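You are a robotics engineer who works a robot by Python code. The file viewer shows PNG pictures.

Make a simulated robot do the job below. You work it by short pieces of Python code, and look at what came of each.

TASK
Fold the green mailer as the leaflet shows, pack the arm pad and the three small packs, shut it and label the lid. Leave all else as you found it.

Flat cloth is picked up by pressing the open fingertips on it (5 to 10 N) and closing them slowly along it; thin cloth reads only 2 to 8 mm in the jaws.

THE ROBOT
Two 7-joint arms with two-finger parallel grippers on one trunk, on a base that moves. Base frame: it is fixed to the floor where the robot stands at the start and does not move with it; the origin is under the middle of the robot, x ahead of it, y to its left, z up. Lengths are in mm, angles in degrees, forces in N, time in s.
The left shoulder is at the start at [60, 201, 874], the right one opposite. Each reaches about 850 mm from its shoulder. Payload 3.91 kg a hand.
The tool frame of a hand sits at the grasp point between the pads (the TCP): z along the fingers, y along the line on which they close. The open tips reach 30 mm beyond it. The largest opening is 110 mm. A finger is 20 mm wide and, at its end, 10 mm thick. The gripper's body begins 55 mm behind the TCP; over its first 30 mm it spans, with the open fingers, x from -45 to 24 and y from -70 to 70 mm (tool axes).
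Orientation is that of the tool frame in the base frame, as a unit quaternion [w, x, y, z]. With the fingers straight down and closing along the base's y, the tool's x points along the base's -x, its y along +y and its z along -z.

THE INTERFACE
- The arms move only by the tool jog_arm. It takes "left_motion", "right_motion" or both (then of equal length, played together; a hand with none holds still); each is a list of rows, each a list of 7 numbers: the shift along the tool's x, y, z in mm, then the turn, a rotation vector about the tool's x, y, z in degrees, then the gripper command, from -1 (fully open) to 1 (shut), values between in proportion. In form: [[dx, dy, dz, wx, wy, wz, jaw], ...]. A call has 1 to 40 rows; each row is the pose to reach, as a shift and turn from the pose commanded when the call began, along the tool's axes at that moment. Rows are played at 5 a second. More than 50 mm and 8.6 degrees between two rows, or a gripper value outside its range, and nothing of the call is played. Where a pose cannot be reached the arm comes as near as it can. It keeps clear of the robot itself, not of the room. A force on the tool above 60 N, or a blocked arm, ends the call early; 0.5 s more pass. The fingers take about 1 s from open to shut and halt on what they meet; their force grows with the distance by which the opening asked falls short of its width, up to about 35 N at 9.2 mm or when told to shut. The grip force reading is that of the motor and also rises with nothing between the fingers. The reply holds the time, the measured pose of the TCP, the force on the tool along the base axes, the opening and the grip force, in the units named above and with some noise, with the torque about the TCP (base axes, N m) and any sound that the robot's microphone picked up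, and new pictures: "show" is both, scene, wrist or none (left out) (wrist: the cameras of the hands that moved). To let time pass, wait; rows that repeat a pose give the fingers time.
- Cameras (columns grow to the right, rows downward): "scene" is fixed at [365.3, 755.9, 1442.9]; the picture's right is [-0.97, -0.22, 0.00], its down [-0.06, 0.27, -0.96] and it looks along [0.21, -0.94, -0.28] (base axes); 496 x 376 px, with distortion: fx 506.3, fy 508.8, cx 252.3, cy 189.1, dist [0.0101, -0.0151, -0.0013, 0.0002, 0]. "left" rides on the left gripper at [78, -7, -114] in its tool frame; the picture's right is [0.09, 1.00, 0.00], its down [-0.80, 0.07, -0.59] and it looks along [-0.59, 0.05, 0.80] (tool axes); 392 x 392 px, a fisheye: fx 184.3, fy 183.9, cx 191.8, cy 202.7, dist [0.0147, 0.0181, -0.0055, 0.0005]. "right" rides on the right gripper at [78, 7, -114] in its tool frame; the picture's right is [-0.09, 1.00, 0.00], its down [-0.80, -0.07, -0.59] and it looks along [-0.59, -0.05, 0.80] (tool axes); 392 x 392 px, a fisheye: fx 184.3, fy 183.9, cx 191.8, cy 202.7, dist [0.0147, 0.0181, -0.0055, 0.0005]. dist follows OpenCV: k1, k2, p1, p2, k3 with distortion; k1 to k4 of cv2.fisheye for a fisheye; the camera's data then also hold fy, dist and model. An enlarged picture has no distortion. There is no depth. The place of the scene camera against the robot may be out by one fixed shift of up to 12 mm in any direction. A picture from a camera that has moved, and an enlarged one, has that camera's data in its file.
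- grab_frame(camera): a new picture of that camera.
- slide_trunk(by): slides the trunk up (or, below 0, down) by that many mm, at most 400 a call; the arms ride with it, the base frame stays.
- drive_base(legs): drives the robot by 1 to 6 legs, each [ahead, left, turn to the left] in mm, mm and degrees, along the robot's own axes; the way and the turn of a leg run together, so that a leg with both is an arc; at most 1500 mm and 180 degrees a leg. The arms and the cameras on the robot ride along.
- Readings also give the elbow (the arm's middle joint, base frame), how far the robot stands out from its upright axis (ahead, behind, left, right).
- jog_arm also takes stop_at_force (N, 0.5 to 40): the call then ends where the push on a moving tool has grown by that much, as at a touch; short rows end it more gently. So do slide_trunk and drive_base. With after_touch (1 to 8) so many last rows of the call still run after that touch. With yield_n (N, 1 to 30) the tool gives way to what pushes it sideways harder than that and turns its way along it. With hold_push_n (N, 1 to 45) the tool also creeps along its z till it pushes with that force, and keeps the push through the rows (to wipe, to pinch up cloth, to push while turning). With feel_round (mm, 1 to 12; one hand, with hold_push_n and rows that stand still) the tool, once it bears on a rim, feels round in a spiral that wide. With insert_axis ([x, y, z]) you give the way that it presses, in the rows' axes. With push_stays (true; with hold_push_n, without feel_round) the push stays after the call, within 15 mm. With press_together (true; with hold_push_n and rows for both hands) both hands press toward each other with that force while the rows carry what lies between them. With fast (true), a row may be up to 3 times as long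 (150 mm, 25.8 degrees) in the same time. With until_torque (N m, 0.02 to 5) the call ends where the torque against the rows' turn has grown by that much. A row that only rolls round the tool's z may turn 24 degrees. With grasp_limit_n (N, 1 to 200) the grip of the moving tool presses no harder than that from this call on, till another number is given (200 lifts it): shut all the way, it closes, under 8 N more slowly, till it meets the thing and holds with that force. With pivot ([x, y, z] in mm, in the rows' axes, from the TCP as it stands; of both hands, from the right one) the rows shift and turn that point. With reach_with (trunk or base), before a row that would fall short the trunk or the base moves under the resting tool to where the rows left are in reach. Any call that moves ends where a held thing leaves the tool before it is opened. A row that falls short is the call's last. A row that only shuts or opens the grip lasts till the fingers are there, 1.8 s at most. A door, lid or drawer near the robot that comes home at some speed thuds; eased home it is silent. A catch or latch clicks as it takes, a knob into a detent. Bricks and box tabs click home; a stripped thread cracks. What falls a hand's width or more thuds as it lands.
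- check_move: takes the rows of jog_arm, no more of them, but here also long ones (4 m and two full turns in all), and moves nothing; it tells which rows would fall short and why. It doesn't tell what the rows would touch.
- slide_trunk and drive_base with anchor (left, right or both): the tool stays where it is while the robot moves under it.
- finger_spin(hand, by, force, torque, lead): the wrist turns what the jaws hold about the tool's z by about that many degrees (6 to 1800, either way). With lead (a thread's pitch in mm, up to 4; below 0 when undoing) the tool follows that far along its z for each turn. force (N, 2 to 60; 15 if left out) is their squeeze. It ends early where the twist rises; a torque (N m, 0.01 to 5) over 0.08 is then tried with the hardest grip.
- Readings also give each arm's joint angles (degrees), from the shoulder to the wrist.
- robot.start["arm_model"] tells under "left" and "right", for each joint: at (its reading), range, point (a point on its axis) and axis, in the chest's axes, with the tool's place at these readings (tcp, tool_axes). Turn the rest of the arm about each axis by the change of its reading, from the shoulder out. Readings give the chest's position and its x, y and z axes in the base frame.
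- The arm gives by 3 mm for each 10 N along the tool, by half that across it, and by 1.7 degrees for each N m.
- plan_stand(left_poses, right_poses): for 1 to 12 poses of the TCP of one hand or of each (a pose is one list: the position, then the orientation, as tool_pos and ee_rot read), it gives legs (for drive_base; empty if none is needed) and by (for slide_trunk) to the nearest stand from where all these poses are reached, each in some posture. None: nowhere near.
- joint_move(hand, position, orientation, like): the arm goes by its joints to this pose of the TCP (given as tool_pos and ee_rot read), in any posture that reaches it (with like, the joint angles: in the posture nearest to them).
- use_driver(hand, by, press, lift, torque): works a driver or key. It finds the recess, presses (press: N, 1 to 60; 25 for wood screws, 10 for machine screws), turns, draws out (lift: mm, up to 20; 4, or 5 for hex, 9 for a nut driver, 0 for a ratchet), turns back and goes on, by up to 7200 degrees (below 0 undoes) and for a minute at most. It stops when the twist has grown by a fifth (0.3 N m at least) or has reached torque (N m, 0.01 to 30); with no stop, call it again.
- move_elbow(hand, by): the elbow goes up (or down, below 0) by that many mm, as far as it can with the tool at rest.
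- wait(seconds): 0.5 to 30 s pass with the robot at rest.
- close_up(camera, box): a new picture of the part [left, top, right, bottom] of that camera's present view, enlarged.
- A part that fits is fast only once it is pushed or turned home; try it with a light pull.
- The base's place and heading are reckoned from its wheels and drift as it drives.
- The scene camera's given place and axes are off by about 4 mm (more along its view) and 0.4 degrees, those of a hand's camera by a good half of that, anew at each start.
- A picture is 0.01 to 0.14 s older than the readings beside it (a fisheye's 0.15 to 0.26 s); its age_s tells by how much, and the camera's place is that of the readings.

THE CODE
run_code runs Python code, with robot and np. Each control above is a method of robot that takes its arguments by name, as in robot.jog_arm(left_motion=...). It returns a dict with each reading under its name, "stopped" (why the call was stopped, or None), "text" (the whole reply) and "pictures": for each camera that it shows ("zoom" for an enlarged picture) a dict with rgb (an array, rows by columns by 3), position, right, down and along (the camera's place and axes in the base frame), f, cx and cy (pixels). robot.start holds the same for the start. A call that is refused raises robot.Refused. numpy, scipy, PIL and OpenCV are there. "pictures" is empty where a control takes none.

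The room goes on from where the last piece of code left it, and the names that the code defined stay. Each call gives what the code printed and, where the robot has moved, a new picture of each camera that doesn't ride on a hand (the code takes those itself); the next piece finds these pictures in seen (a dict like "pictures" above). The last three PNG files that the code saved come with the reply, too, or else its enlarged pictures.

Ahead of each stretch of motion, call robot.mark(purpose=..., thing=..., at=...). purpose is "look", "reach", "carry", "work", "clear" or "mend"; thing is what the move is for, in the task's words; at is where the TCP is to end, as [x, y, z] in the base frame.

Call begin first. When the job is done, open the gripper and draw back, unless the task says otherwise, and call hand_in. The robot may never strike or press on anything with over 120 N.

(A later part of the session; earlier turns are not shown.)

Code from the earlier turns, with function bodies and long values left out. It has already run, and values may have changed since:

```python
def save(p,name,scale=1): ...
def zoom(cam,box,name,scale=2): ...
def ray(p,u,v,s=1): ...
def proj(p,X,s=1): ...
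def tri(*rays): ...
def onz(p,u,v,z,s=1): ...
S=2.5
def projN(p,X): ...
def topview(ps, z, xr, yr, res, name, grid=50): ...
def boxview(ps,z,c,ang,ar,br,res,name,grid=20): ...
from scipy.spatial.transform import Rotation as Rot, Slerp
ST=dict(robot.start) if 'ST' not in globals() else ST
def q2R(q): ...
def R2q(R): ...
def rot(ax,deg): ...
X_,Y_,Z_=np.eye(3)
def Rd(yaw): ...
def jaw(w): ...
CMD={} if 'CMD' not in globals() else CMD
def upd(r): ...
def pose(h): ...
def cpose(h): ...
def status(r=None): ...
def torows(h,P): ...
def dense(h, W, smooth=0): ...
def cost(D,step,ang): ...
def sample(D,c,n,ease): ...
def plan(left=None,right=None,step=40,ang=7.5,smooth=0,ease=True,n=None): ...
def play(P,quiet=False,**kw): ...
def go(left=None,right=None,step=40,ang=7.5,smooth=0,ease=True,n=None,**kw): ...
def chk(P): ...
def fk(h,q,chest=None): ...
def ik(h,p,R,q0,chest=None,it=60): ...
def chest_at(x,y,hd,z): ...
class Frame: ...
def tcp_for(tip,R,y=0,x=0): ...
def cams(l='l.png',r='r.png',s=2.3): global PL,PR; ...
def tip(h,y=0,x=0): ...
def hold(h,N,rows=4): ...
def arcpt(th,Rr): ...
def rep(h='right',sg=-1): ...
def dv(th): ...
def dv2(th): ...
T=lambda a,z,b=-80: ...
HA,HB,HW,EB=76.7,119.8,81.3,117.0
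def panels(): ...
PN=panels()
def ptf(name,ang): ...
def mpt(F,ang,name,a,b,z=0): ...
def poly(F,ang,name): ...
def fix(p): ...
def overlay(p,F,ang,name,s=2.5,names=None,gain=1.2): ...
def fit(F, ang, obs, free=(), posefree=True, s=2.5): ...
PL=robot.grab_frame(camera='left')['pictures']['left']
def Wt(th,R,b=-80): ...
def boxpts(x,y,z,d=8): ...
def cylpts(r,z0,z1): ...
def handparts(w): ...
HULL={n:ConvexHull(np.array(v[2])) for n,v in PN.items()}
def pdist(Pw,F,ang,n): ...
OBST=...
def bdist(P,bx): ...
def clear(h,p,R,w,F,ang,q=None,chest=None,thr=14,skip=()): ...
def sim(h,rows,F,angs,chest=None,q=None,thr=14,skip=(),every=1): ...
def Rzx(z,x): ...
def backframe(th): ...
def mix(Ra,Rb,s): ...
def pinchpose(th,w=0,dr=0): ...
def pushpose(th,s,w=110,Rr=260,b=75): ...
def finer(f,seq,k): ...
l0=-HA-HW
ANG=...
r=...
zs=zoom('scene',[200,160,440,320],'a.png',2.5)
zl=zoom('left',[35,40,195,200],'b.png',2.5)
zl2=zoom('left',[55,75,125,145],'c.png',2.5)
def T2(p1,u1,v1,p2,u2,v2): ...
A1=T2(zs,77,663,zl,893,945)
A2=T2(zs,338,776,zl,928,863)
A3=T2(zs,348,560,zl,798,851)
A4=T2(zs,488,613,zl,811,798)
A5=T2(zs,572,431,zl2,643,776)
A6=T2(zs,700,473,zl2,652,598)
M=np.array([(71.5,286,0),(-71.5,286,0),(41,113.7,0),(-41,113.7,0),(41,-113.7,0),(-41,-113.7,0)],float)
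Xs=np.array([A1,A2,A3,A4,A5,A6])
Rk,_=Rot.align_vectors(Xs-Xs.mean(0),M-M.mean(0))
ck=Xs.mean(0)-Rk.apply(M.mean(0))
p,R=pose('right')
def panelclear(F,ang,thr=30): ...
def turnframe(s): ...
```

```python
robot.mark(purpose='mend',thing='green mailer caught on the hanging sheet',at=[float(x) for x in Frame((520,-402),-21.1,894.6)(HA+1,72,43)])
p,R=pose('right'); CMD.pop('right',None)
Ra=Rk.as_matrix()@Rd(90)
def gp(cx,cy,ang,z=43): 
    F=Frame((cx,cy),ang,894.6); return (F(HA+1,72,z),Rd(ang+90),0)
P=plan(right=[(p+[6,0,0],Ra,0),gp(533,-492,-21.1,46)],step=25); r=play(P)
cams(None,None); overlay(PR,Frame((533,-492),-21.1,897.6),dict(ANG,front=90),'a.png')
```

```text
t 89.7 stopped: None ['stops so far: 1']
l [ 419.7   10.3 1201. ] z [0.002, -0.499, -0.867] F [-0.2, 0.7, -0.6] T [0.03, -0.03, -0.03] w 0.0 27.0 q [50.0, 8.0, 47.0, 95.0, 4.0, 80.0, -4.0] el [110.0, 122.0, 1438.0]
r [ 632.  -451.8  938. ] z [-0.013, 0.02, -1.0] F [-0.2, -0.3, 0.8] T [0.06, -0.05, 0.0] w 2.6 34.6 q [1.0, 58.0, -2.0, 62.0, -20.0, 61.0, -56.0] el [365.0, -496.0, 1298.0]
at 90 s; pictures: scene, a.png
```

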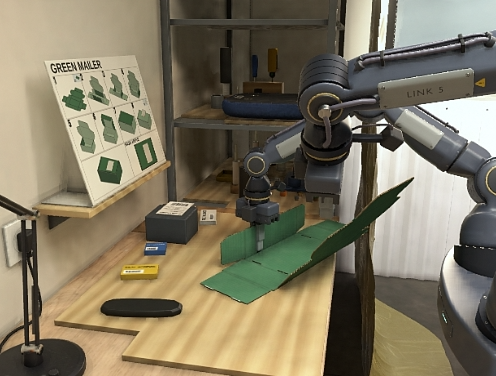

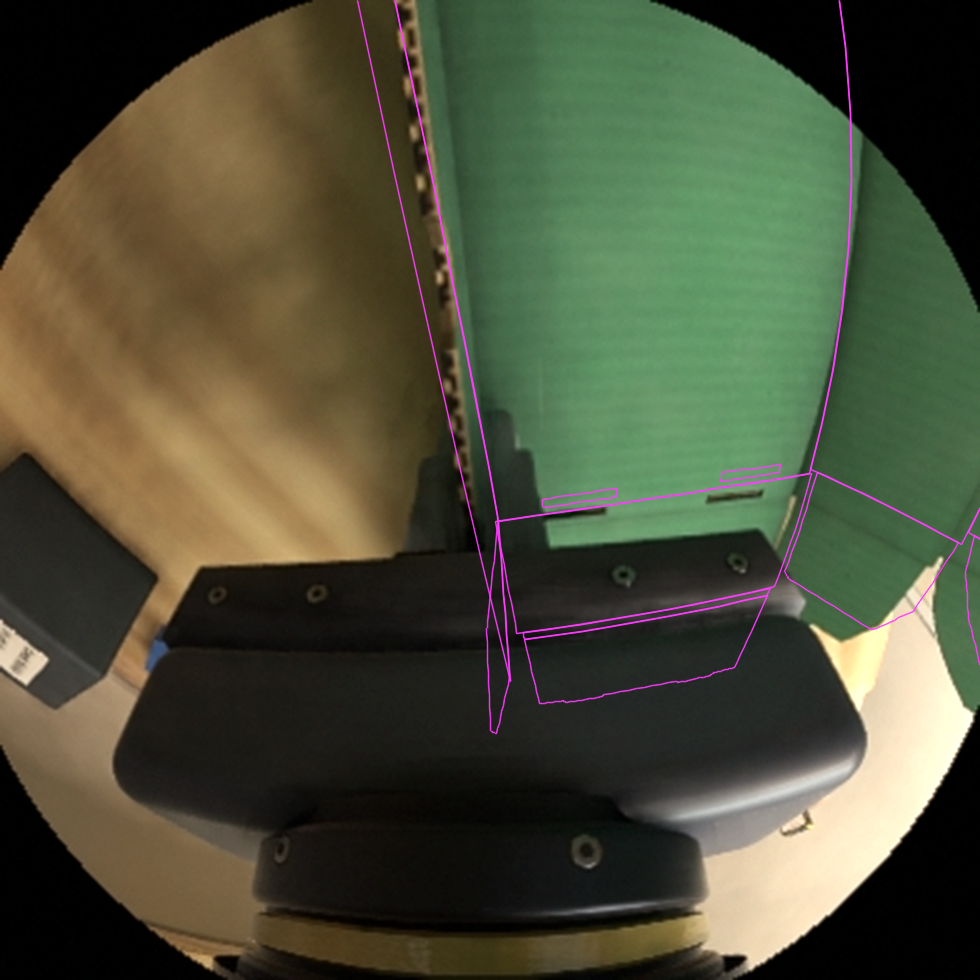

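```python
CMD.clear(); p,R=pose('right'); yaw=np.degrees(np.arctan2(-R[1,0],-R[0,0])); print('hand yaw',yaw)
zs=zoom('scene',[180,160,440,320],'a.png',2.5); zl=zoom('left',[55,65,195,205],'b.png',2.5)
Bn,_=fit(Frame((533,-492),-25,894.6),dict(ANG,front=90),[(PR,734,497,'base',-41,113.7),(PR,606,511,'base',25,113.7),(PR,796,494,'base',-HA,HB)])
overlay(zs,Bn,dict(ANG,front=90),'a.png'); overlay(zl,Bn,dict(ANG,front=90),'b.png'); print(Bn.inv(p))
```

```text
hand yaw 64.25836311949367
fit [ 539.3 -480.2  894.6] -22.13 {} res [1.9 0.7 1.4]
[75.2 61.2 43.4]
at 90 s; pictures: a.png, b.png
```

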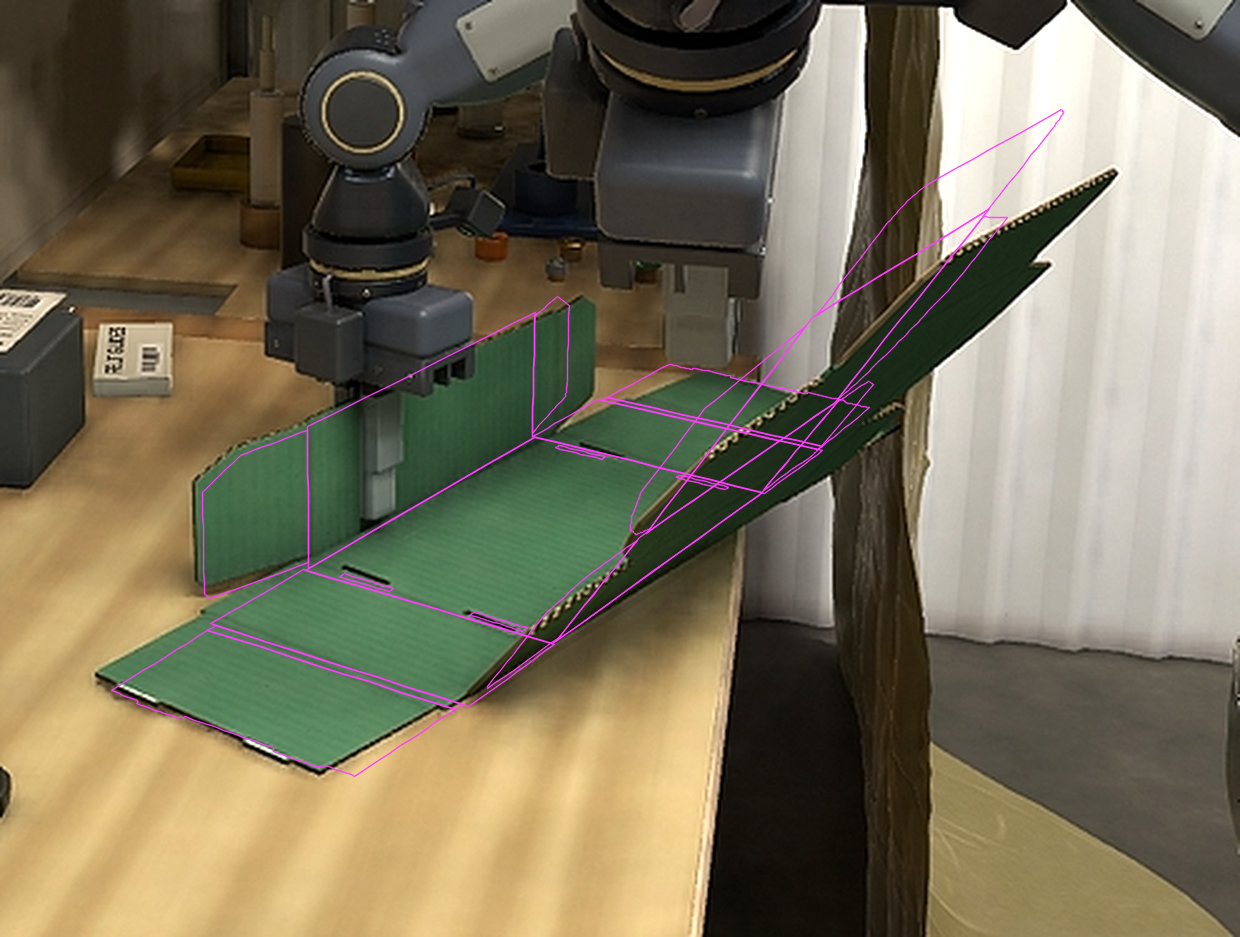

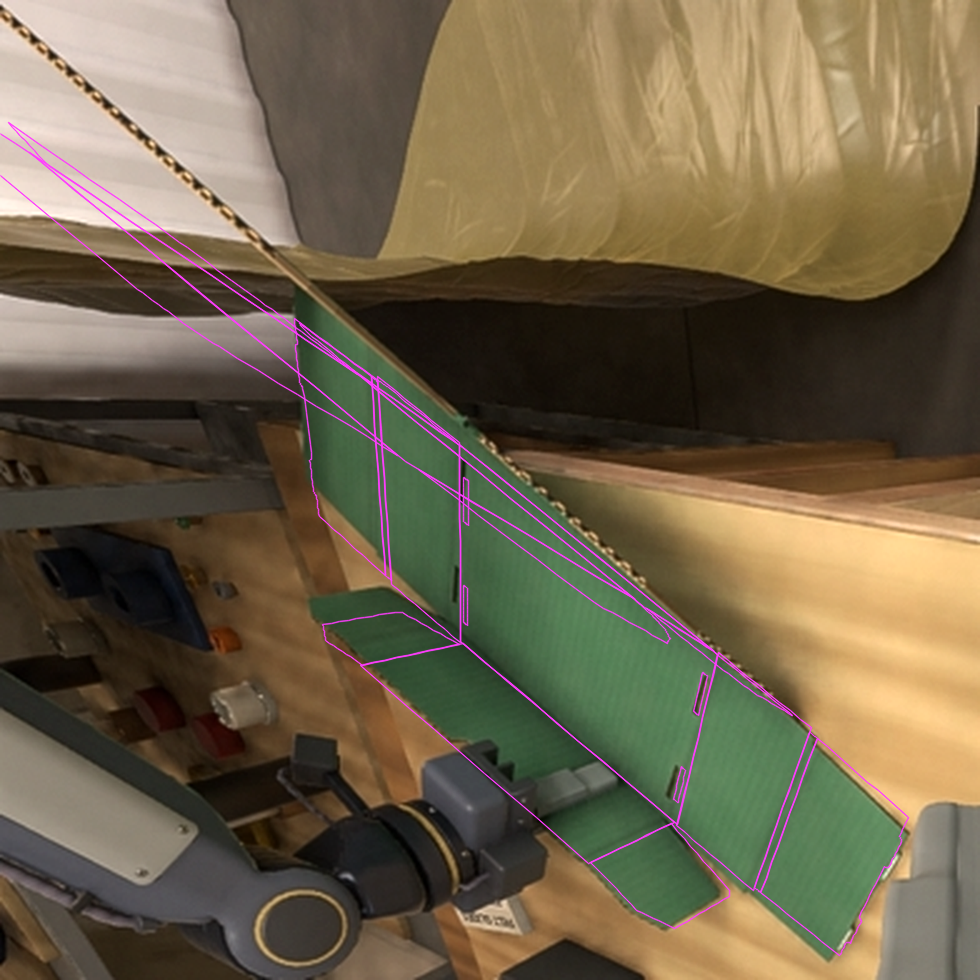

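```python
l1=l0-149.5
Bn,An=fit(Frame((533,-482),-25.7,896),dict(ANG,front=90,back=49),[(PR,734,497,'base',-41,113.7),(zs,96,675,'inL',71.5,286),(zs,322,769,'inL',-71.5,286),(zs,367,575,'base',41,113.7),(zs,603,449,'base',41,-113.7),(zl,456,583,'base',41,-113.7),(zl,699,695,'base',-41,113.7),(zl,832,960,'inL',71.5,286),(zs,1115,171,'tuck',l1-73,-97),(zs,1050,264,'flapR',l0-120,-184),(zs,627,562,'back',l0,113)],free=('back','lid'))
print(Bn.inv(p)); ANG.update(back=An['back'],lid=An['lid'])
gb=Bn.inv(p)[1]
def turnframe(s):
    cy=np.interp(s,[0,0.55,0.8,1],[-400,-402,-330,-232]); cx=np.interp(s,[0,0.15,0.3,0.6,1],[519,518,527,527,535])
    return Frame((cx,cy),-25.7+s*(-180+25.7),894.6)
FS=[Frame((Bn.c[0]+12,-470),-25.7,894.6),Frame((538,-425),-25.7,894.6)]+[turnframe(s) for s in np.linspace(0,1,16)]
for F in FS: print(F.c[:2],round(F.ang),panelclear(F,dict(ANG,front=90),45))
```

```text
fit [ 534.7 -477.9  896. ] -26.23 {'back': 49.5, 'lid': 1.9} res [2.5 0.8 1.1 1.5 2.9 4.7 3.7 5.1 5.7 6.9 8.5]
[75.8 66.5 42. ]
[ 546.7 -470. ] -26 {'sheet': -7}
[ 538. -425.] -26 {'pad': 18, 'sheet': 11}
[ 519. -400.] -26 {'pad': 13, 'sheet': 27}
[ 518.6 -400.2] -36 {'pad': 14, 'sheet': 24}
[ 518.1 -400.5] -46 {'pad': 15, 'sheet': 25}
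[ 521.  -400.7] -57 {'pad': 11, 'yellow': 36, 'robot': 42}
[ 525. -401.] -67 {'yellow': 26, 'robot': 29}
[ 527.  -401.2] -77 {'yellow': 31, 'blue': 43, 'robot': 27}
[ 527.  -401.5] -87 {'stand': 26, 'yellow': 24, 'robot': 31}
[ 527.  -401.7] -98 {'stand': 27, 'blue': 45, 'robot': 29}
[ 527.  -401.9] -108 {'stand': 28, 'blue': 44, 'robot': 28}
[ 527.  -387.6] -118 {'stand': 28, 'robot': 36}
[ 528.3 -368.4] -129 {'stand': 39}
[ 529.7 -349.2] -139 {}
[ 531. -330.] -149 {}
[ 532.3 -297.3] -159 {}
[ 533.7 -264.7] -170 {}
[ 535. -232.] -180 {}
at 90 s; pictures: none, as the robot has not moved
```

```python
def gp(F,z=41.5): return (F(76.5,gb,z),Rd(F.ang+90),0)
robot.mark(purpose='carry',thing='green mailer',at=[float(x) for x in gp(FS[-1])[0]])
P=plan(right=[gp(F) for F in FS[:3]],step=25,smooth=20); r=play(P)
if not r['stopped'] and abs(ST['right_torque'][2])<0.3:
    P=plan(right=[gp(F) for F in FS[3:]],smooth=20,ang=7); c=chk(P)
    if 'every row' in c['text']: r=play(P,until_torque=0.5)
p,R=pose('right'); yaw=np.degrees(np.arctan2(-R[1,0],-R[0,0])); F0=Frame((0,0),yaw-90,0); B=Frame((p-F0(76.5,gb,0))[:2],yaw-90,894.6); print(B.c,B.ang)
cams(None,None); overlay(PL,B,dict(ANG,front=90),'b.png'); zs=zoom('scene',[140,150,360,330],'a.png',2.5); overlay(zs,B,dict(ANG,front=90),'a.png')
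```

```text
t 90.9 stopped: None ['stops so far: 1']
l [ 419.7   10.7 1200.9] z [0.002, -0.499, -0.867] F [0.4, -1.0, 0.7] T [0.02, 0.02, 0.0] w 0.0 26.9 q [50.0, 8.0, 47.0, 95.0, 4.0, 80.0, -4.0] el [110.0, 122.0, 1438.0]
r [ 618.2 -373.4  935.6] z [0.004, -0.002, -1.0] F [0.0, 0.5, -0.6] T [0.17, -0.02, -0.01] w 2.6 34.9 q [-8.0, 59.0, -3.0, 67.0, -21.0, 57.0, -46.0] el [367.0, -453.0, 1311.0]
every row is in reach
t 96.2 stopped: None ['stops so far: 1']
l [ 418.    11.5 1200.7] z [0.002, -0.499, -0.867] F [0.2, -0.4, 0.1] T [-0.03, -0.02, 0.02] w 0.0 27.8 q [50.0, 8.0, 47.0, 95.0, 4.0, 80.0, -4.0] el [108.0, 119.0, 1436.0]
r [ 459.  -297.4  934.3] z [0.001, -0.013, -1.0] F [0.3, 0.4, -0.1] T [-0.06, -0.04, -0.01] w 2.6 34.7 q [-48.0, 56.0, -40.0, 104.0, 21.0, 38.0, 93.0] el [265.0, -301.0, 1387.0]
[ 535.7 -231.2  894.6] -180.16260362573453
at 96 s; pictures: scene, b.png, a.png
```

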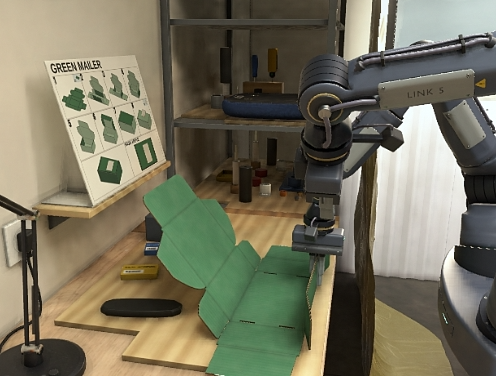

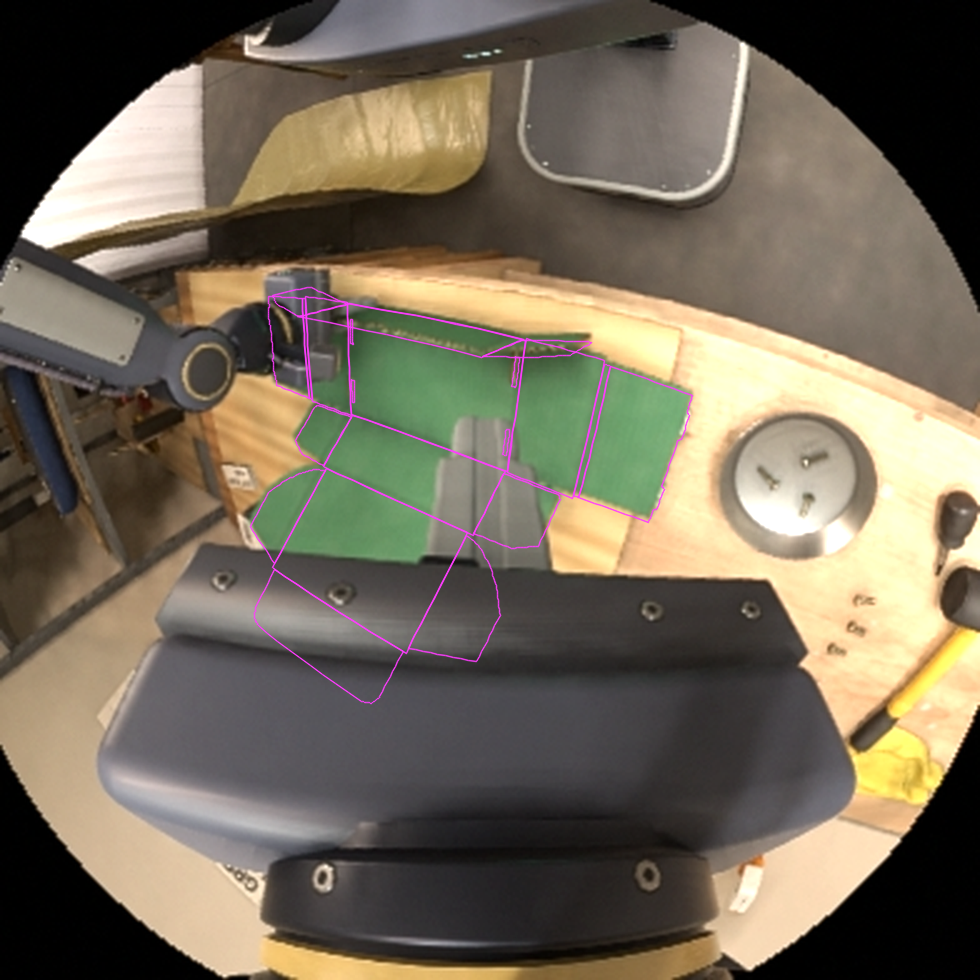

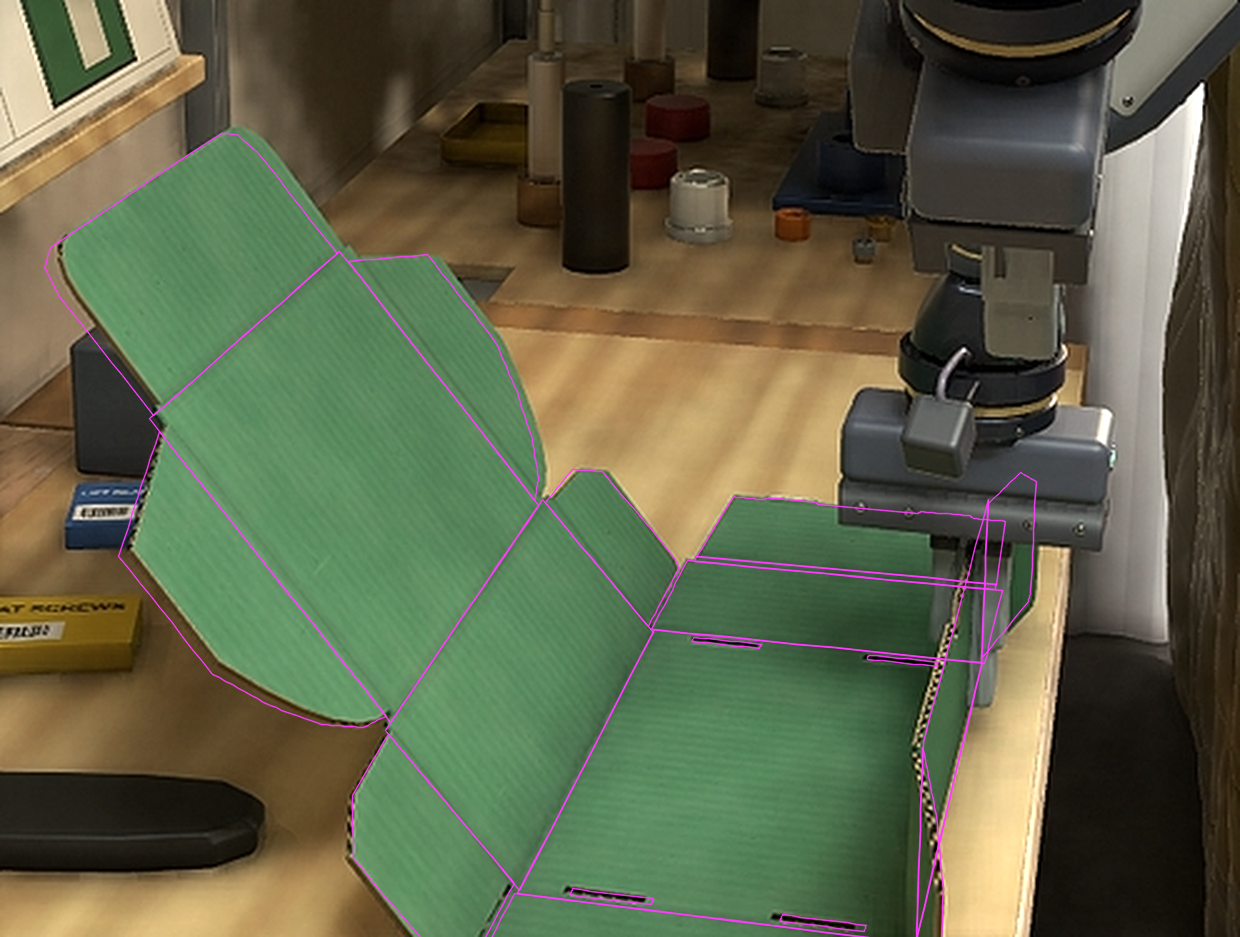

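```python
ANG.update(back=51,lid=1,front=90,earfR=-12)
_fp=np.vstack([boxpts((-10,10),(-10,10),(5,30),2.5),boxpts((-10,10),(-15,15),(-55,5),2.5)])
def touchpose(F,ang,name,fa,fb,R,pts=_fp):
    # tip centre over flat point (fa,fb) of the panel, backed off behind its outer face till it just touches
    Rp,t=ptf(name,ang); nrm=F.R@Rp[:,2]; c=mpt(F,ang,name,fa,fb)
    p=tcp_for(c,R); Q=((pts@R.T+p-F.c)@F.R-t)@Rp; eq=HULL[name].equations
    ins=(Q[:,:2]@eq[:,:2].T+eq[:,2]).max(1)<=0
    return p-nrm*(Q[ins,2].max()+2.4)
def earpath(F,name,seq,ang0):
    # seq: psi, wall angle, e, u, tilt outward, gap
    t=1 if name[3]=='f' else -1; s=1 if name[4]=='L' else -1; wall='front' if t>0 else 'back'; W=[];A=[]
    for psi,wa,e,u,tilt,gap in seq:
        a=dict(ang0); a[name]=psi; a[wall]=wa
        R=rot(F.a,-s*tilt)@Rd(F.ang+180)
        p=touchpose(F,a,name,t*(HA+u),s*(EB+e),R)-gap*(F.R@ptf(name,a)[0][:,2])
        W.append((p,R,0)); A.append(a)
    return W,A
sf=[(-12,90,52,24,30,14),(0,90,52,24,30,0),(25,90,52,24,30,0),(50,90,52,24,30,0),(75,90,52,24,30,0),(100,90,52,24,30,0),(120,90,52,24,30,0),(140,90,52,24,30,0),(155,90,52,24,30,0)]
Wf,Af=earpath(B,'earfR',sf,ANG)
print(Wf[0][1][:,2])
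pre=(Wf[0][0]+Z_*90+Y_*25,Wf[0][1],0)
q=sim('left',plan(left=[pre])['left'],B,ANG,every=9); q=sim('left',Wf,B,Af,q=q,skip=('table','outR','base'))
def handdist(l,r):
    a=np.vstack(list(handparts(l[2]).values()))@l[1].T+l[0]; b=np.vstack(list(handparts(r[2]).values()))@r[1].T+r[0]
    from scipy.spatial import cKDTree
    return round(cKDTree(a).query(b)[0].min())
print([handdist(w,(*pose('right'),3)) for w in Wf]); print([B.inv(w[0]+w[1][:,2]*30).round().tolist() for w in Wf])
```

```text
[-0.  -0.5 -0.9]
0 [ 418.    7. 1181.] q [50  9 47 98  3 76 -4]  el [ 115.  127. 1433.] []
5 [ 419.  -29. 1035.] q [ 45  25  42 112  -9  50   0]  el [ 181.  173. 1387.] []
0 [419. -54. 945.] q [ 39  38  33 116 -18  35   4]  el [ 243.  188. 1338.] ['f+/earfR:14', 'f-/earfR:14']
1 [447. -47. 945.] q [ 38  41  33 109 -18  38   4]  el [ 254.  189. 1328.] ['f+/earfR:0', 'f-/earfR:0']
2 [468. -45. 945.] q [ 36  43  33 105 -18  41   4]  el [ 265.  187. 1320.] ['f+/earfR:4', 'f-/earfR:-0']
3 [489. -54. 945.] q [ 34  45  32 100 -19  43   5]  el [ 280.  180. 1312.] ['f+/earfR:7', 'f-/earfR:-0']
4 [506. -73. 945.] q [ 30  47  32  97 -19  43   7]  el [ 296.  168. 1306.] ['f+/earfR:8', 'f-/earfR:-0']
5 [513. -96. 945.] q [ 26  49  31  96 -20  42  10]  el [ 308.  155. 1305.] ['f+/earfR:9', 'f-/earfR:0']
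6 [ 512. -112.  945.] q [ 24  49  30  97 -20  41  12]  el [ 314.  147. 1306.] ['f+/earfR:7', 'f-/earfR:-0']
7 [ 505. -129.  945.] q [ 22  49  30  98 -20  39  15]  el [ 317.  139. 1309.] ['f+/earfR:6', 'f-/earfR:0']
8 [ 495. -140.  945.] q [ 21  49  29 101 -20  37  16]  el [ 317.  134. 1313.] ['f+/earfR:4', 'f-/earfR:0']
[114, 121, 123, 115, 96, 74, 58, 42, 32]
[[118.0, -161.0, 24.0], [89.0, -169.0, 24.0], [68.0, -171.0, 24.0], [47.0, -162.0, 24.0], [30.0, -143.0, 24.0], [23.0, -120.0, 24.0], [24.0, -104.0, 24.0], [31.0, -87.0, 24.0], [41.0, -76.0, 24.0]]
at 96 s; pictures: none, as the robot has not moved
```

```python
robot.mark(purpose='reach',thing='front left ear',at=[float(x) for x in Wf[0][0]])
r=go(left=[pre,Wf[0]],smooth=30)
robot.mark(purpose='work',thing='fold the front left ear in',at=[float(x) for x in Wf[-1][0]])
r=go(left=Wf[1:],step=20,smooth=8)
PR=robot.grab_frame(camera='right')['pictures']['right']; zs1=zoom('scene',[200,240,360,376],'a.png',2.5); overlay(zs1,B,Af[-1],'a.png',names=['front','earfR','base'])
Wr,Ar=earpath(B,'earfR',[(135,90,52,24,30,0),(110,90,52,24,30,0),(85,90,52,24,30,2),(65,90,52,24,30,8)],ANG)
r=go(left=Wr,step=30,smooth=8)
zl=zoom('left',[110,80,310,240],'b.png',2.5); overlay(zl,B,dict(ANG,earfR=85),'b.png')
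```

```text
t 98.3 stopped: None ['stops so far: 1']
l [418.1 -55.  943. ] z [0.002, -0.499, -0.867] F [-0.5, -0.2, -0.6] T [-0.01, 0.0, 0.04] w 0.0 26.9 q [39.0, 38.0, 33.0, 116.0, -17.0, 34.0, 3.0] el [239.0, 180.0, 1340.0]
r [ 459.1 -297.6  934.5] z [0.003, -0.011, -1.0] F [0.2, 0.3, 0.8] T [-0.15, -0.05, 0.02] w 2.6 35.2 q [-48.0, 56.0, -40.0, 104.0, 21.0, 38.0, 92.0] el [262.0, -301.0, 1388.0]
t 100.9 stopped: None ['stops so far: 1']
l [ 494.2 -141.8  943.7] z [0.002, -0.499, -0.867] F [1.0, 0.3, -0.3] T [0.03, -0.02, 0.0] w 0.0 26.7 q [20.0, 48.0, 29.0, 101.0, -20.0, 36.0, 16.0] el [315.0, 131.0, 1315.0]
r [ 459.  -297.9  934.5] z [0.001, -0.01, -1.0] F [-0.1, -1.7, -0.3] T [-0.1, -0.05, 0.0] w 2.6 34.9 q [-48.0, 56.0, -40.0, 104.0, 21.0, 38.0, 92.0] el [262.0, -304.0, 1384.0]
t 102.4 stopped: None ['stops so far: 1']
l [498.5 -58.6 946. ] z [-0.003, -0.5, -0.866] F [0.0, -0.2, 0.2] T [0.01, 0.0, -0.02] w 0.0 27.5 q [32.0, 46.0, 32.0, 98.0, -18.0, 44.0, 4.0] el [284.0, 177.0, 1313.0]
r [ 459.1 -297.6  934.4] z [0.003, -0.011, -1.0] F [-0.5, 0.6, -0.1] T [-0.16, -0.02, -0.01] w 2.6 34.6 q [-48.0, 56.0, -40.0, 104.0, 21.0, 38.0, 92.0] el [264.0, -304.0, 1386.0]
at 102 s; pictures: scene, a.png, b.png
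```

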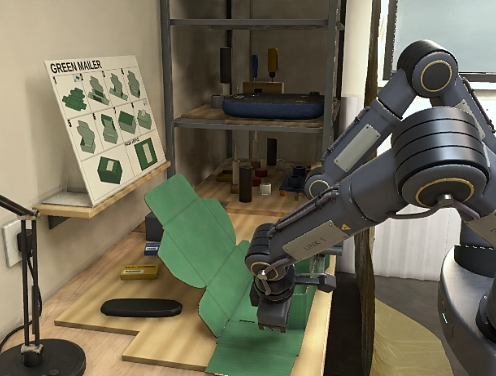

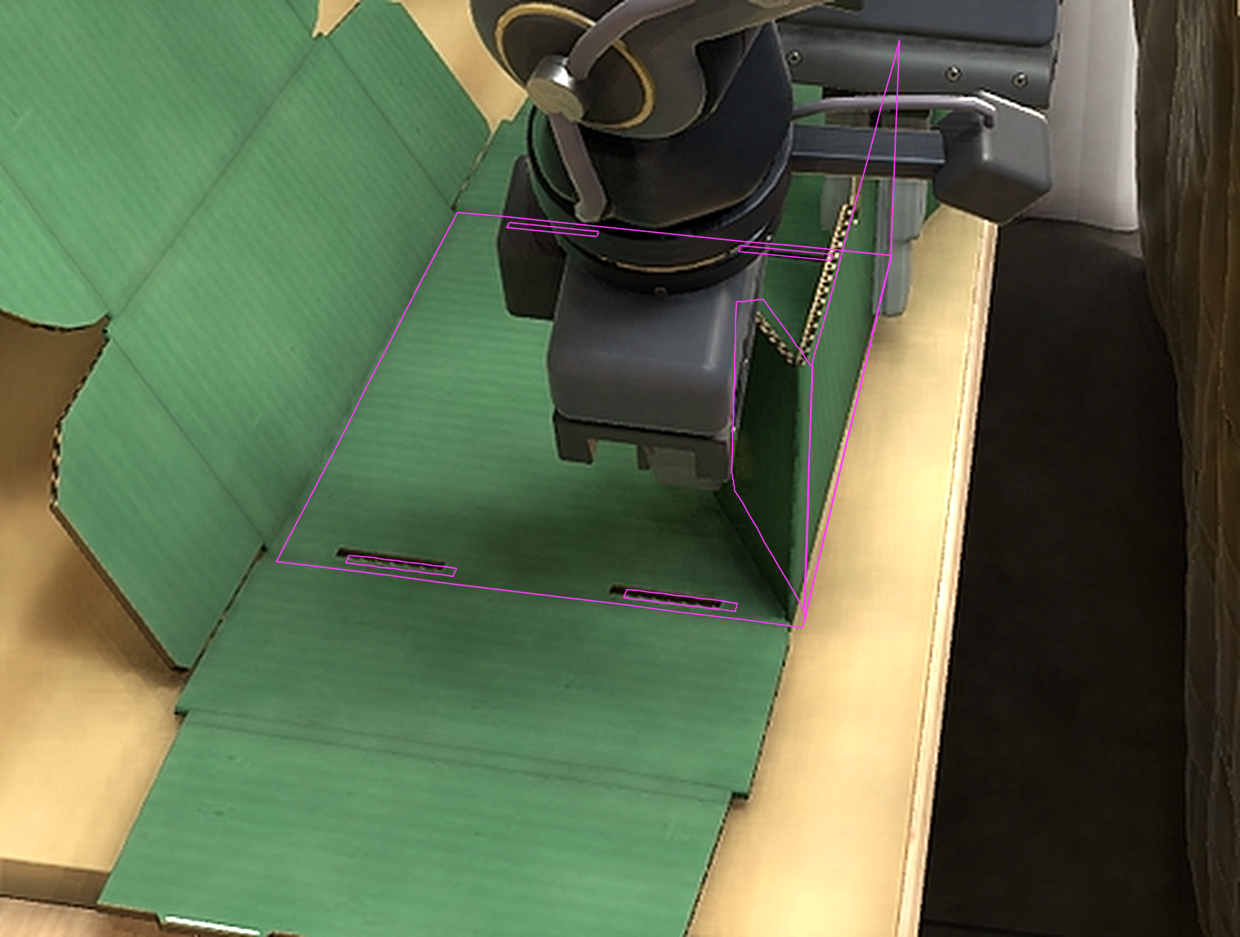

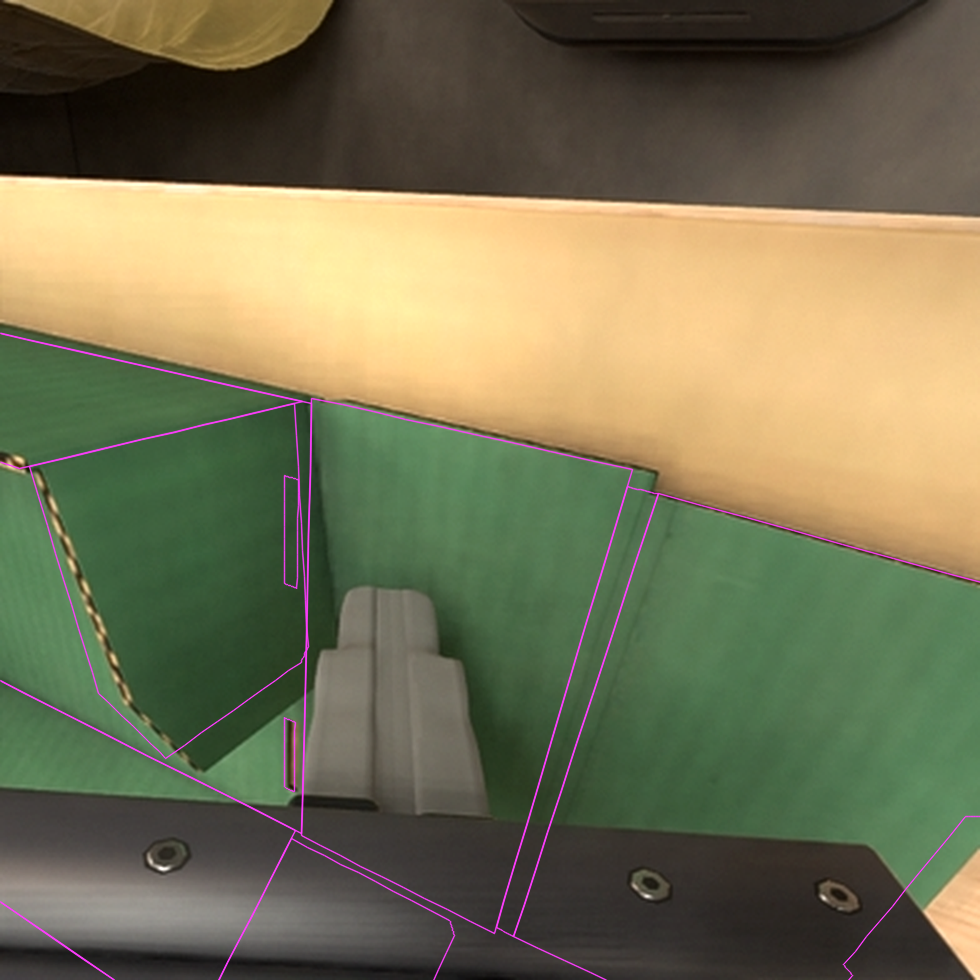

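```python
B,A_=fit(B,dict(ANG,earfR=77),[(zl,203,770,'earfR',HA+64,-188.5),(zl,36,468,'front',HA+HW,-EB),(zl,657,471,'outR',78,-200.5),(zl,291,755,'base',-41,-113.7),(zl,312,400,'base',HA,-HB)],free=('earfR',))
W2,A2=earpath(B,'earfR',[(85,90,54,24,30,0),(110,90,54,24,30,0),(135,90,54,24,30,0),(152,90,54,24,32,0),(164,90,54,24,34,0)],ANG)
print(handdist(W2[-1],(*pose('right'),3)))
r=go(left=W2,step=22,smooth=8)
zl=zoom('left',[110,80,310,240],'b.png',2.5); overlay(zl,B,dict(ANG,earfR=164),'b.png')
```

```text
fit [ 533.2 -229.   894.6] -180.87 {'earfR': 76.9} res [0.3 0.9 2.  0.6 2.4]
35
t 104.1 stopped: None ['stops so far: 1']
l [ 487.6 -143.4  945.1] z [-0.01, -0.562, -0.827] F [0.4, 0.8, 0.2] T [0.0, 0.01, 0.02] w 0.0 26.9 q [24.0, 49.0, 32.0, 102.0, -16.0, 36.0, 11.0] el [313.0, 144.0, 1305.0]
r [ 459.5 -297.7  935.8] z [-0.001, -0.013, -1.0] F [-0.6, -2.0, -0.9] T [-0.15, 0.0, 0.0] w 2.6 35.0 q [-48.0, 56.0, -40.0, 104.0, 21.0, 38.0, 92.0] el [264.0, -304.0, 1386.0]
at 104 s; pictures: scene, b.png
```

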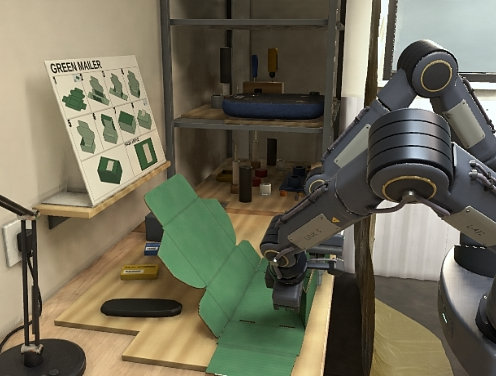

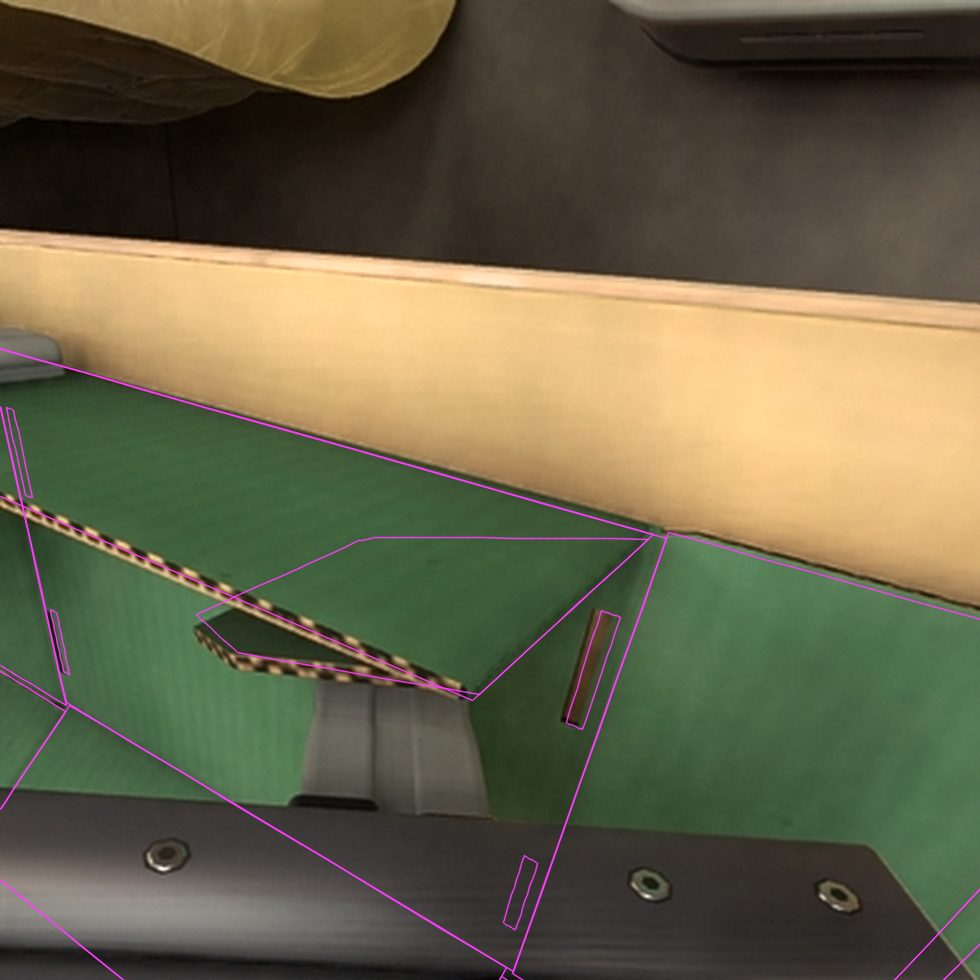

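```python
W2,A2=earpath(B,'earfR',[(171,90,54,24,34,0),(177,90,54,24,34,0),(177,90,54,24,34,0)],ANG)
r=play({'left':W2})
zl1=zoom('left',[110,80,310,240],'a.png',2.5); overlay(zl1,B,dict(ANG,earfR=177),'a.png')
Wr,Ar=earpath(B,'earfR',[(160,90,52,24,32,0),(135,90,52,24,30,0),(110,90,52,24,30,0),(85,90,52,24,30,2),(65,90,52,24,34,8)],ANG)
r=go(left=Wr,step=30,smooth=8)
zl=zoom('left',[110,80,310,240],'b.png',2.5); overlay(zl,B,dict(ANG,earfR=88),'b.png')
```

```text
t 105.0 stopped: None ['stops so far: 1']
l [ 474.9 -150.3  944.4] z [-0.007, -0.56, -0.828] F [2.7, 2.0, 0.5] T [0.03, -0.03, 0.02] w 0.0 27.4 q [24.0, 48.0, 32.0, 105.0, -18.0, 33.0, 13.0] el [308.0, 143.0, 1308.0]
r [ 457.3 -297.6  935.7] z [-0.001, -0.013, -1.0] F [-2.5, -2.6, 0.2] T [-0.09, -0.03, 0.25] w 2.6 35.2 q [-48.0, 55.0, -40.0, 104.0, 21.0, 38.0, 92.0] el [260.0, -305.0, 1385.0]
t 106.6 stopped: None ['stops so far: 1']
l [498.6 -54.4 944. ] z [-0.003, -0.562, -0.827] F [0.5, 0.4, -0.2] T [0.0, 0.0, -0.01] w 0.0 27.6 q [36.0, 47.0, 34.0, 98.0, -15.0, 44.0, -1.0] el [278.0, 186.0, 1300.0]
r [ 459.9 -298.1  935.7] z [0.001, -0.01, -1.0] F [0.7, 1.2, 0.0] T [-0.12, -0.04, 0.02] w 2.6 35.5 q [-48.0, 56.0, -40.0, 104.0, 21.0, 38.0, 92.0] el [260.0, -305.0, 1385.0]
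at 107 s; pictures: scene, a.png, b.png
```

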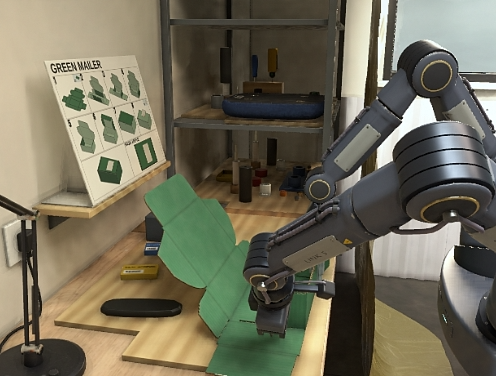

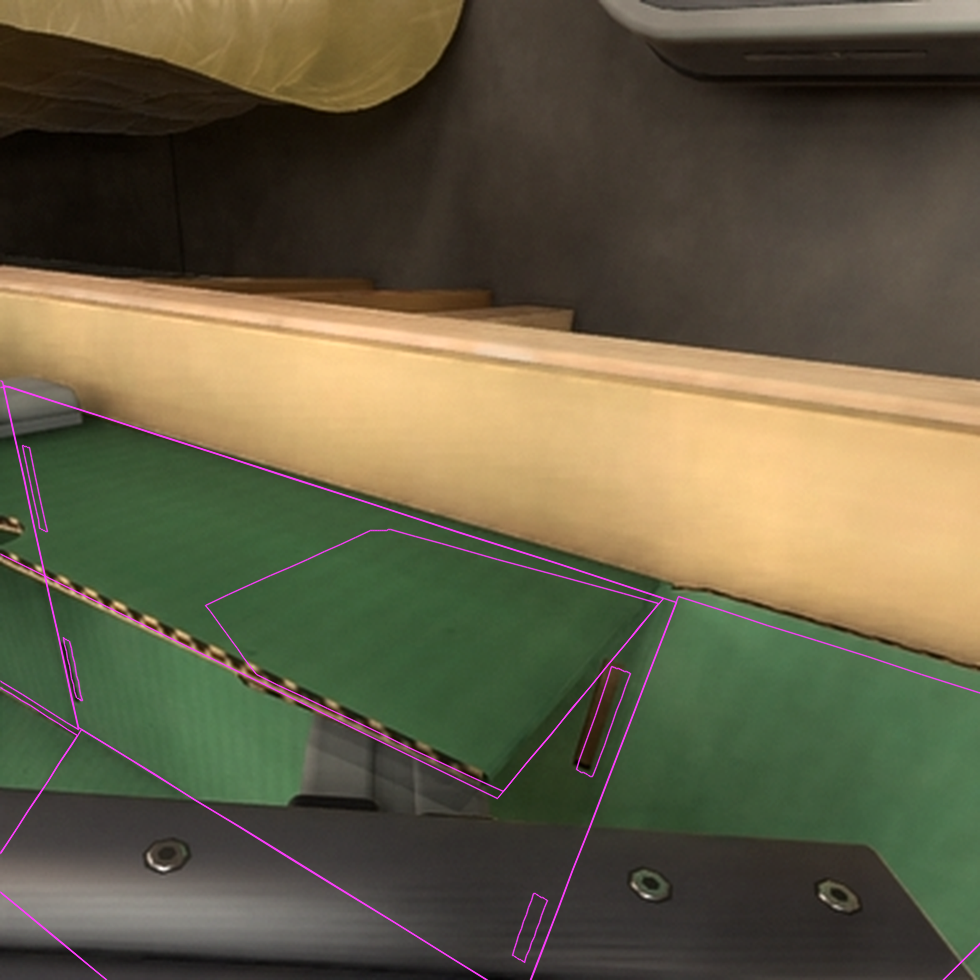

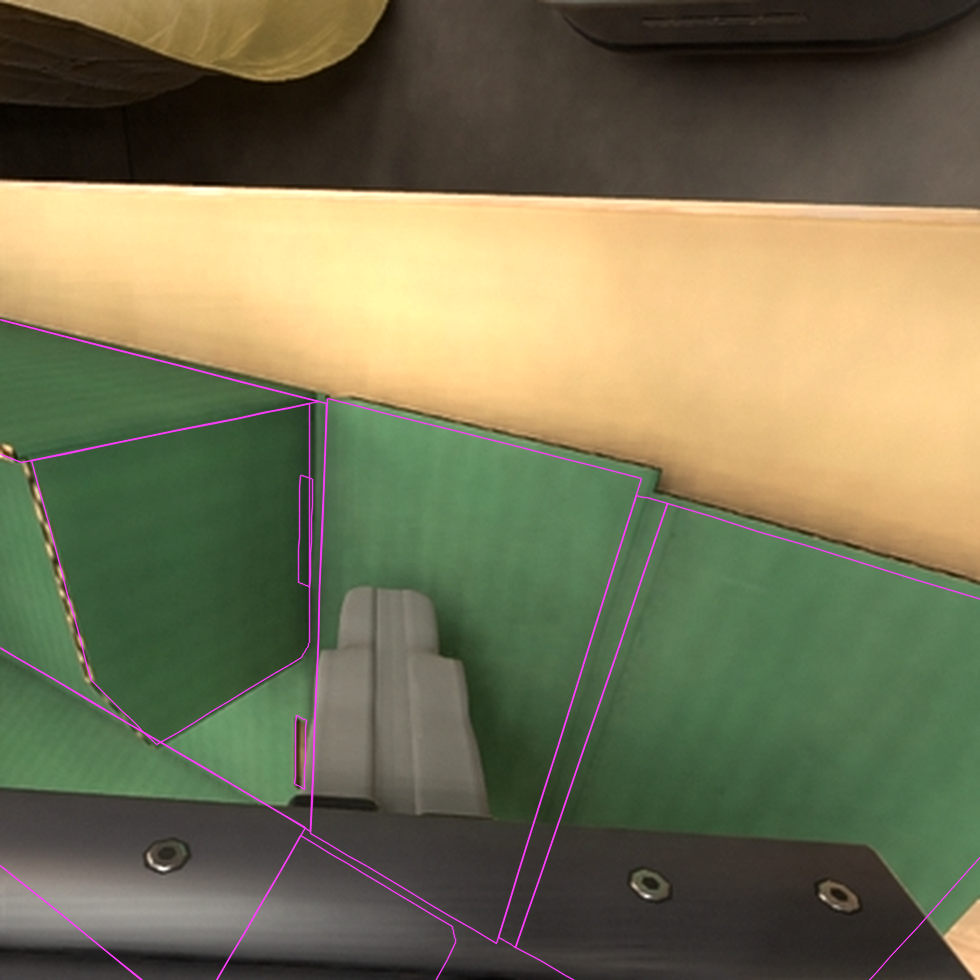

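```python
ANG.update(earfR=88)
sb=[(0,51,56,30,52,14),(5,60,56,30,52,0),(25,66,56,28,50,0),(50,62,55,26,46,0),(75,56,55,24,42,0),(100,50,54,24,38,0),(125,46,54,24,34,0),(150,42,54,24,30,0),(168,39,54,24,30,0),(178,36,54,24,30,0)]
Wb,Ab=earpath(B,'earbR',sb,ANG)
print([B.inv(w[0]+w[1][:,2]*30).round().tolist() for w in Wb])
s0=B.inv(Wb[0][0]+Wb[0][1][:,2]*30); Rb=Wb[0][1]
app=[(tcp_for(B(-20,-205,30),Rb),mix(cpose('left')[1],Rb,0.7),0),(tcp_for(B(-90,-216,s0[2]+4),Rb),Rb,0),(tcp_for(B(s0[0]-4,-212,s0[2]),Rb),Rb,0),Wb[0]]
Pa=plan(left=app,step=30,smooth=10)
q=sim('left',Pa['left'],B,ANG,thr=12); print(); q=sim('left',Wb,B,Ab,q=q,thr=14)
for wa in (45,60,75): print(wa,[clear('left',*w,B,dict(a,back=wa),thr=5,skip=('earbR','table','outR','base')) for w,a in zip(Wb,Ab)])
```

```text
[[-129.0, -173.0, -4.0], [-108.0, -175.0, 16.0], [-80.0, -175.0, 29.0], [-61.0, -164.0, 38.0], [-49.0, -143.0, 48.0], [-50.0, -118.0, 54.0], [-57.0, -95.0, 52.0], [-71.0, -75.0, 42.0], [-82.0, -66.0, 32.0], [-88.0, -63.0, 25.0]]
0 [508. -43. 943.] q [ 38  49  35  94 -14  48  -3]  el [ 282.  197. 1286.] []
1 [528. -25. 943.] q [ 41  53  37  87 -12  53  -8]  el [ 284.  208. 1263.] []
2 [549.  -8. 943.] q [ 43  57  39  79 -10  59 -11]  el [ 289.  216. 1239.] []
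3 [572.   2. 936.] q [ 42  62  40  71  -9  64 -14]  el [ 302.  214. 1214.] []
4 [597.   5. 926.] q [ 40  67  40  62  -9  69 -15]  el [ 319.  204. 1189.] ['f+/spineR:11', 'f+/inR:4', 'f+/table:7']
5 [621.   8. 916.] q [ 37  72  40  51  -9  74 -16]  el [ 336.  190. 1163.] ['f+/spineR:8', 'f+/inR:-0', 'f+/table:-3', 'f-/spineR:8', 'f-/inR:3', 'f-/table:5']
6 [647.   7. 911.] q [ 33  77  39  40  -9  79 -16]  el [ 356.  166. 1143.] ['f+/table:-7', 'f-/table:0', 'body/table:7']
7 [669.  -4. 909.] q [ 28  81  39  30  -9  83 -16]  el [ 373.  139. 1126.] ['f+/table:-10', 'f-/table:-2', 'body/table:5']
8 [667. -24. 909.] q [ 28  80  39  35  -9  79 -15]  el [ 373.  140. 1133.] ['f+/table:-10', 'f-/table:-2', 'body/table:5']
9 [665. -34. 909.] q [ 28  80  39  37  -9  77 -14]  el [ 373.  140. 1136.] ['f+/table:-10', 'f-/table:-2', 'body/table:5']

0 [665. -34. 909.] q [ 28  80  39  37  -9  77 -14]  el [ 373.  140. 1136.] ['f+/table:-10', 'f-/earbR:12', 'f-/table:-2', 'body/table:5']
1 [645. -32. 929.] q [ 32  74  40  48  -8  73 -13]  el [ 356.  164. 1163.] ['f+/earbR:9', 'f+/table:11', 'f-/earbR:0']
2 [616. -33. 943.] q [ 35  68  40  60  -8  68 -11]  el [ 336.  184. 1193.] ['f+/earbR:6', 'f-/earbR:0']
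3 [597. -44. 953.] q [ 34  62  39  69 -10  62  -8]  el [ 326.  186. 1223.] ['f+/earbR:7', 'f-/earbR:0']
4 [584. -66. 965.] q [ 32  58  37  75 -11  58  -3]  el [ 324.  175. 1249.] ['f+/earbR:8', 'f-/earbR:-0']
5 [585. -93. 972.] q [ 26  56  35  76 -13  56   2]  el [ 332.  154. 1266.] ['f+/earbR:7', 'f-/earbR:0']
6 [ 592. -118.  972.] q [ 20  57  32  75 -16  54   7]  el [ 344.  129. 1274.] ['f+/earbR:5', 'f-/earbR:0']
7 [ 606. -140.  963.] q [ 15  59  29  71 -18  55  12]  el [ 360.  101. 1271.] ['f+/earbR:1', 'f-/earbR:-0']
8 [ 616. -149.  952.] q [ 13  62  29  68 -19  55  12]  el [ 370.   91. 1260.] ['f+/back:11', 'f+/earbR:0', 'f-/earbR:2']
9 [ 622. -152.  946.] q [ 13  64  28  66 -19  55  11]  el [ 374.   87. 1252.] ['f+/back:4', 'f+/earbR:0', 'f-/back:8', 'f-/earbR:4']
45 [[], [], [], [], [], [], [], [], [], ['f+/back:-1', 'f-/back:3']]
60 [[], [], [], [], [], [], [], [], ['f+/back:0', 'f-/back:3', 'body/flapR:4'], ['f+/back:-1', 'f-/back:-1', 'body/lid:3', 'body/flapR:-1']]
75 [[], [], [], [], [], [], [], ['body/lid:-1', 'body/flapR:-1'], ['f+/back:-1', 'f-/back:-1', 'body/lid:-1', 'body/flapR:-1'], ['f+/back:-1', 'f+/lid:-0', 'f+/flapR:1', 'f-/back:-1', 'f-/lid:-0', 'body/lid:-1', 'body/flapR:-1']]
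at 107 s; pictures: none, as the robot has not moved
```

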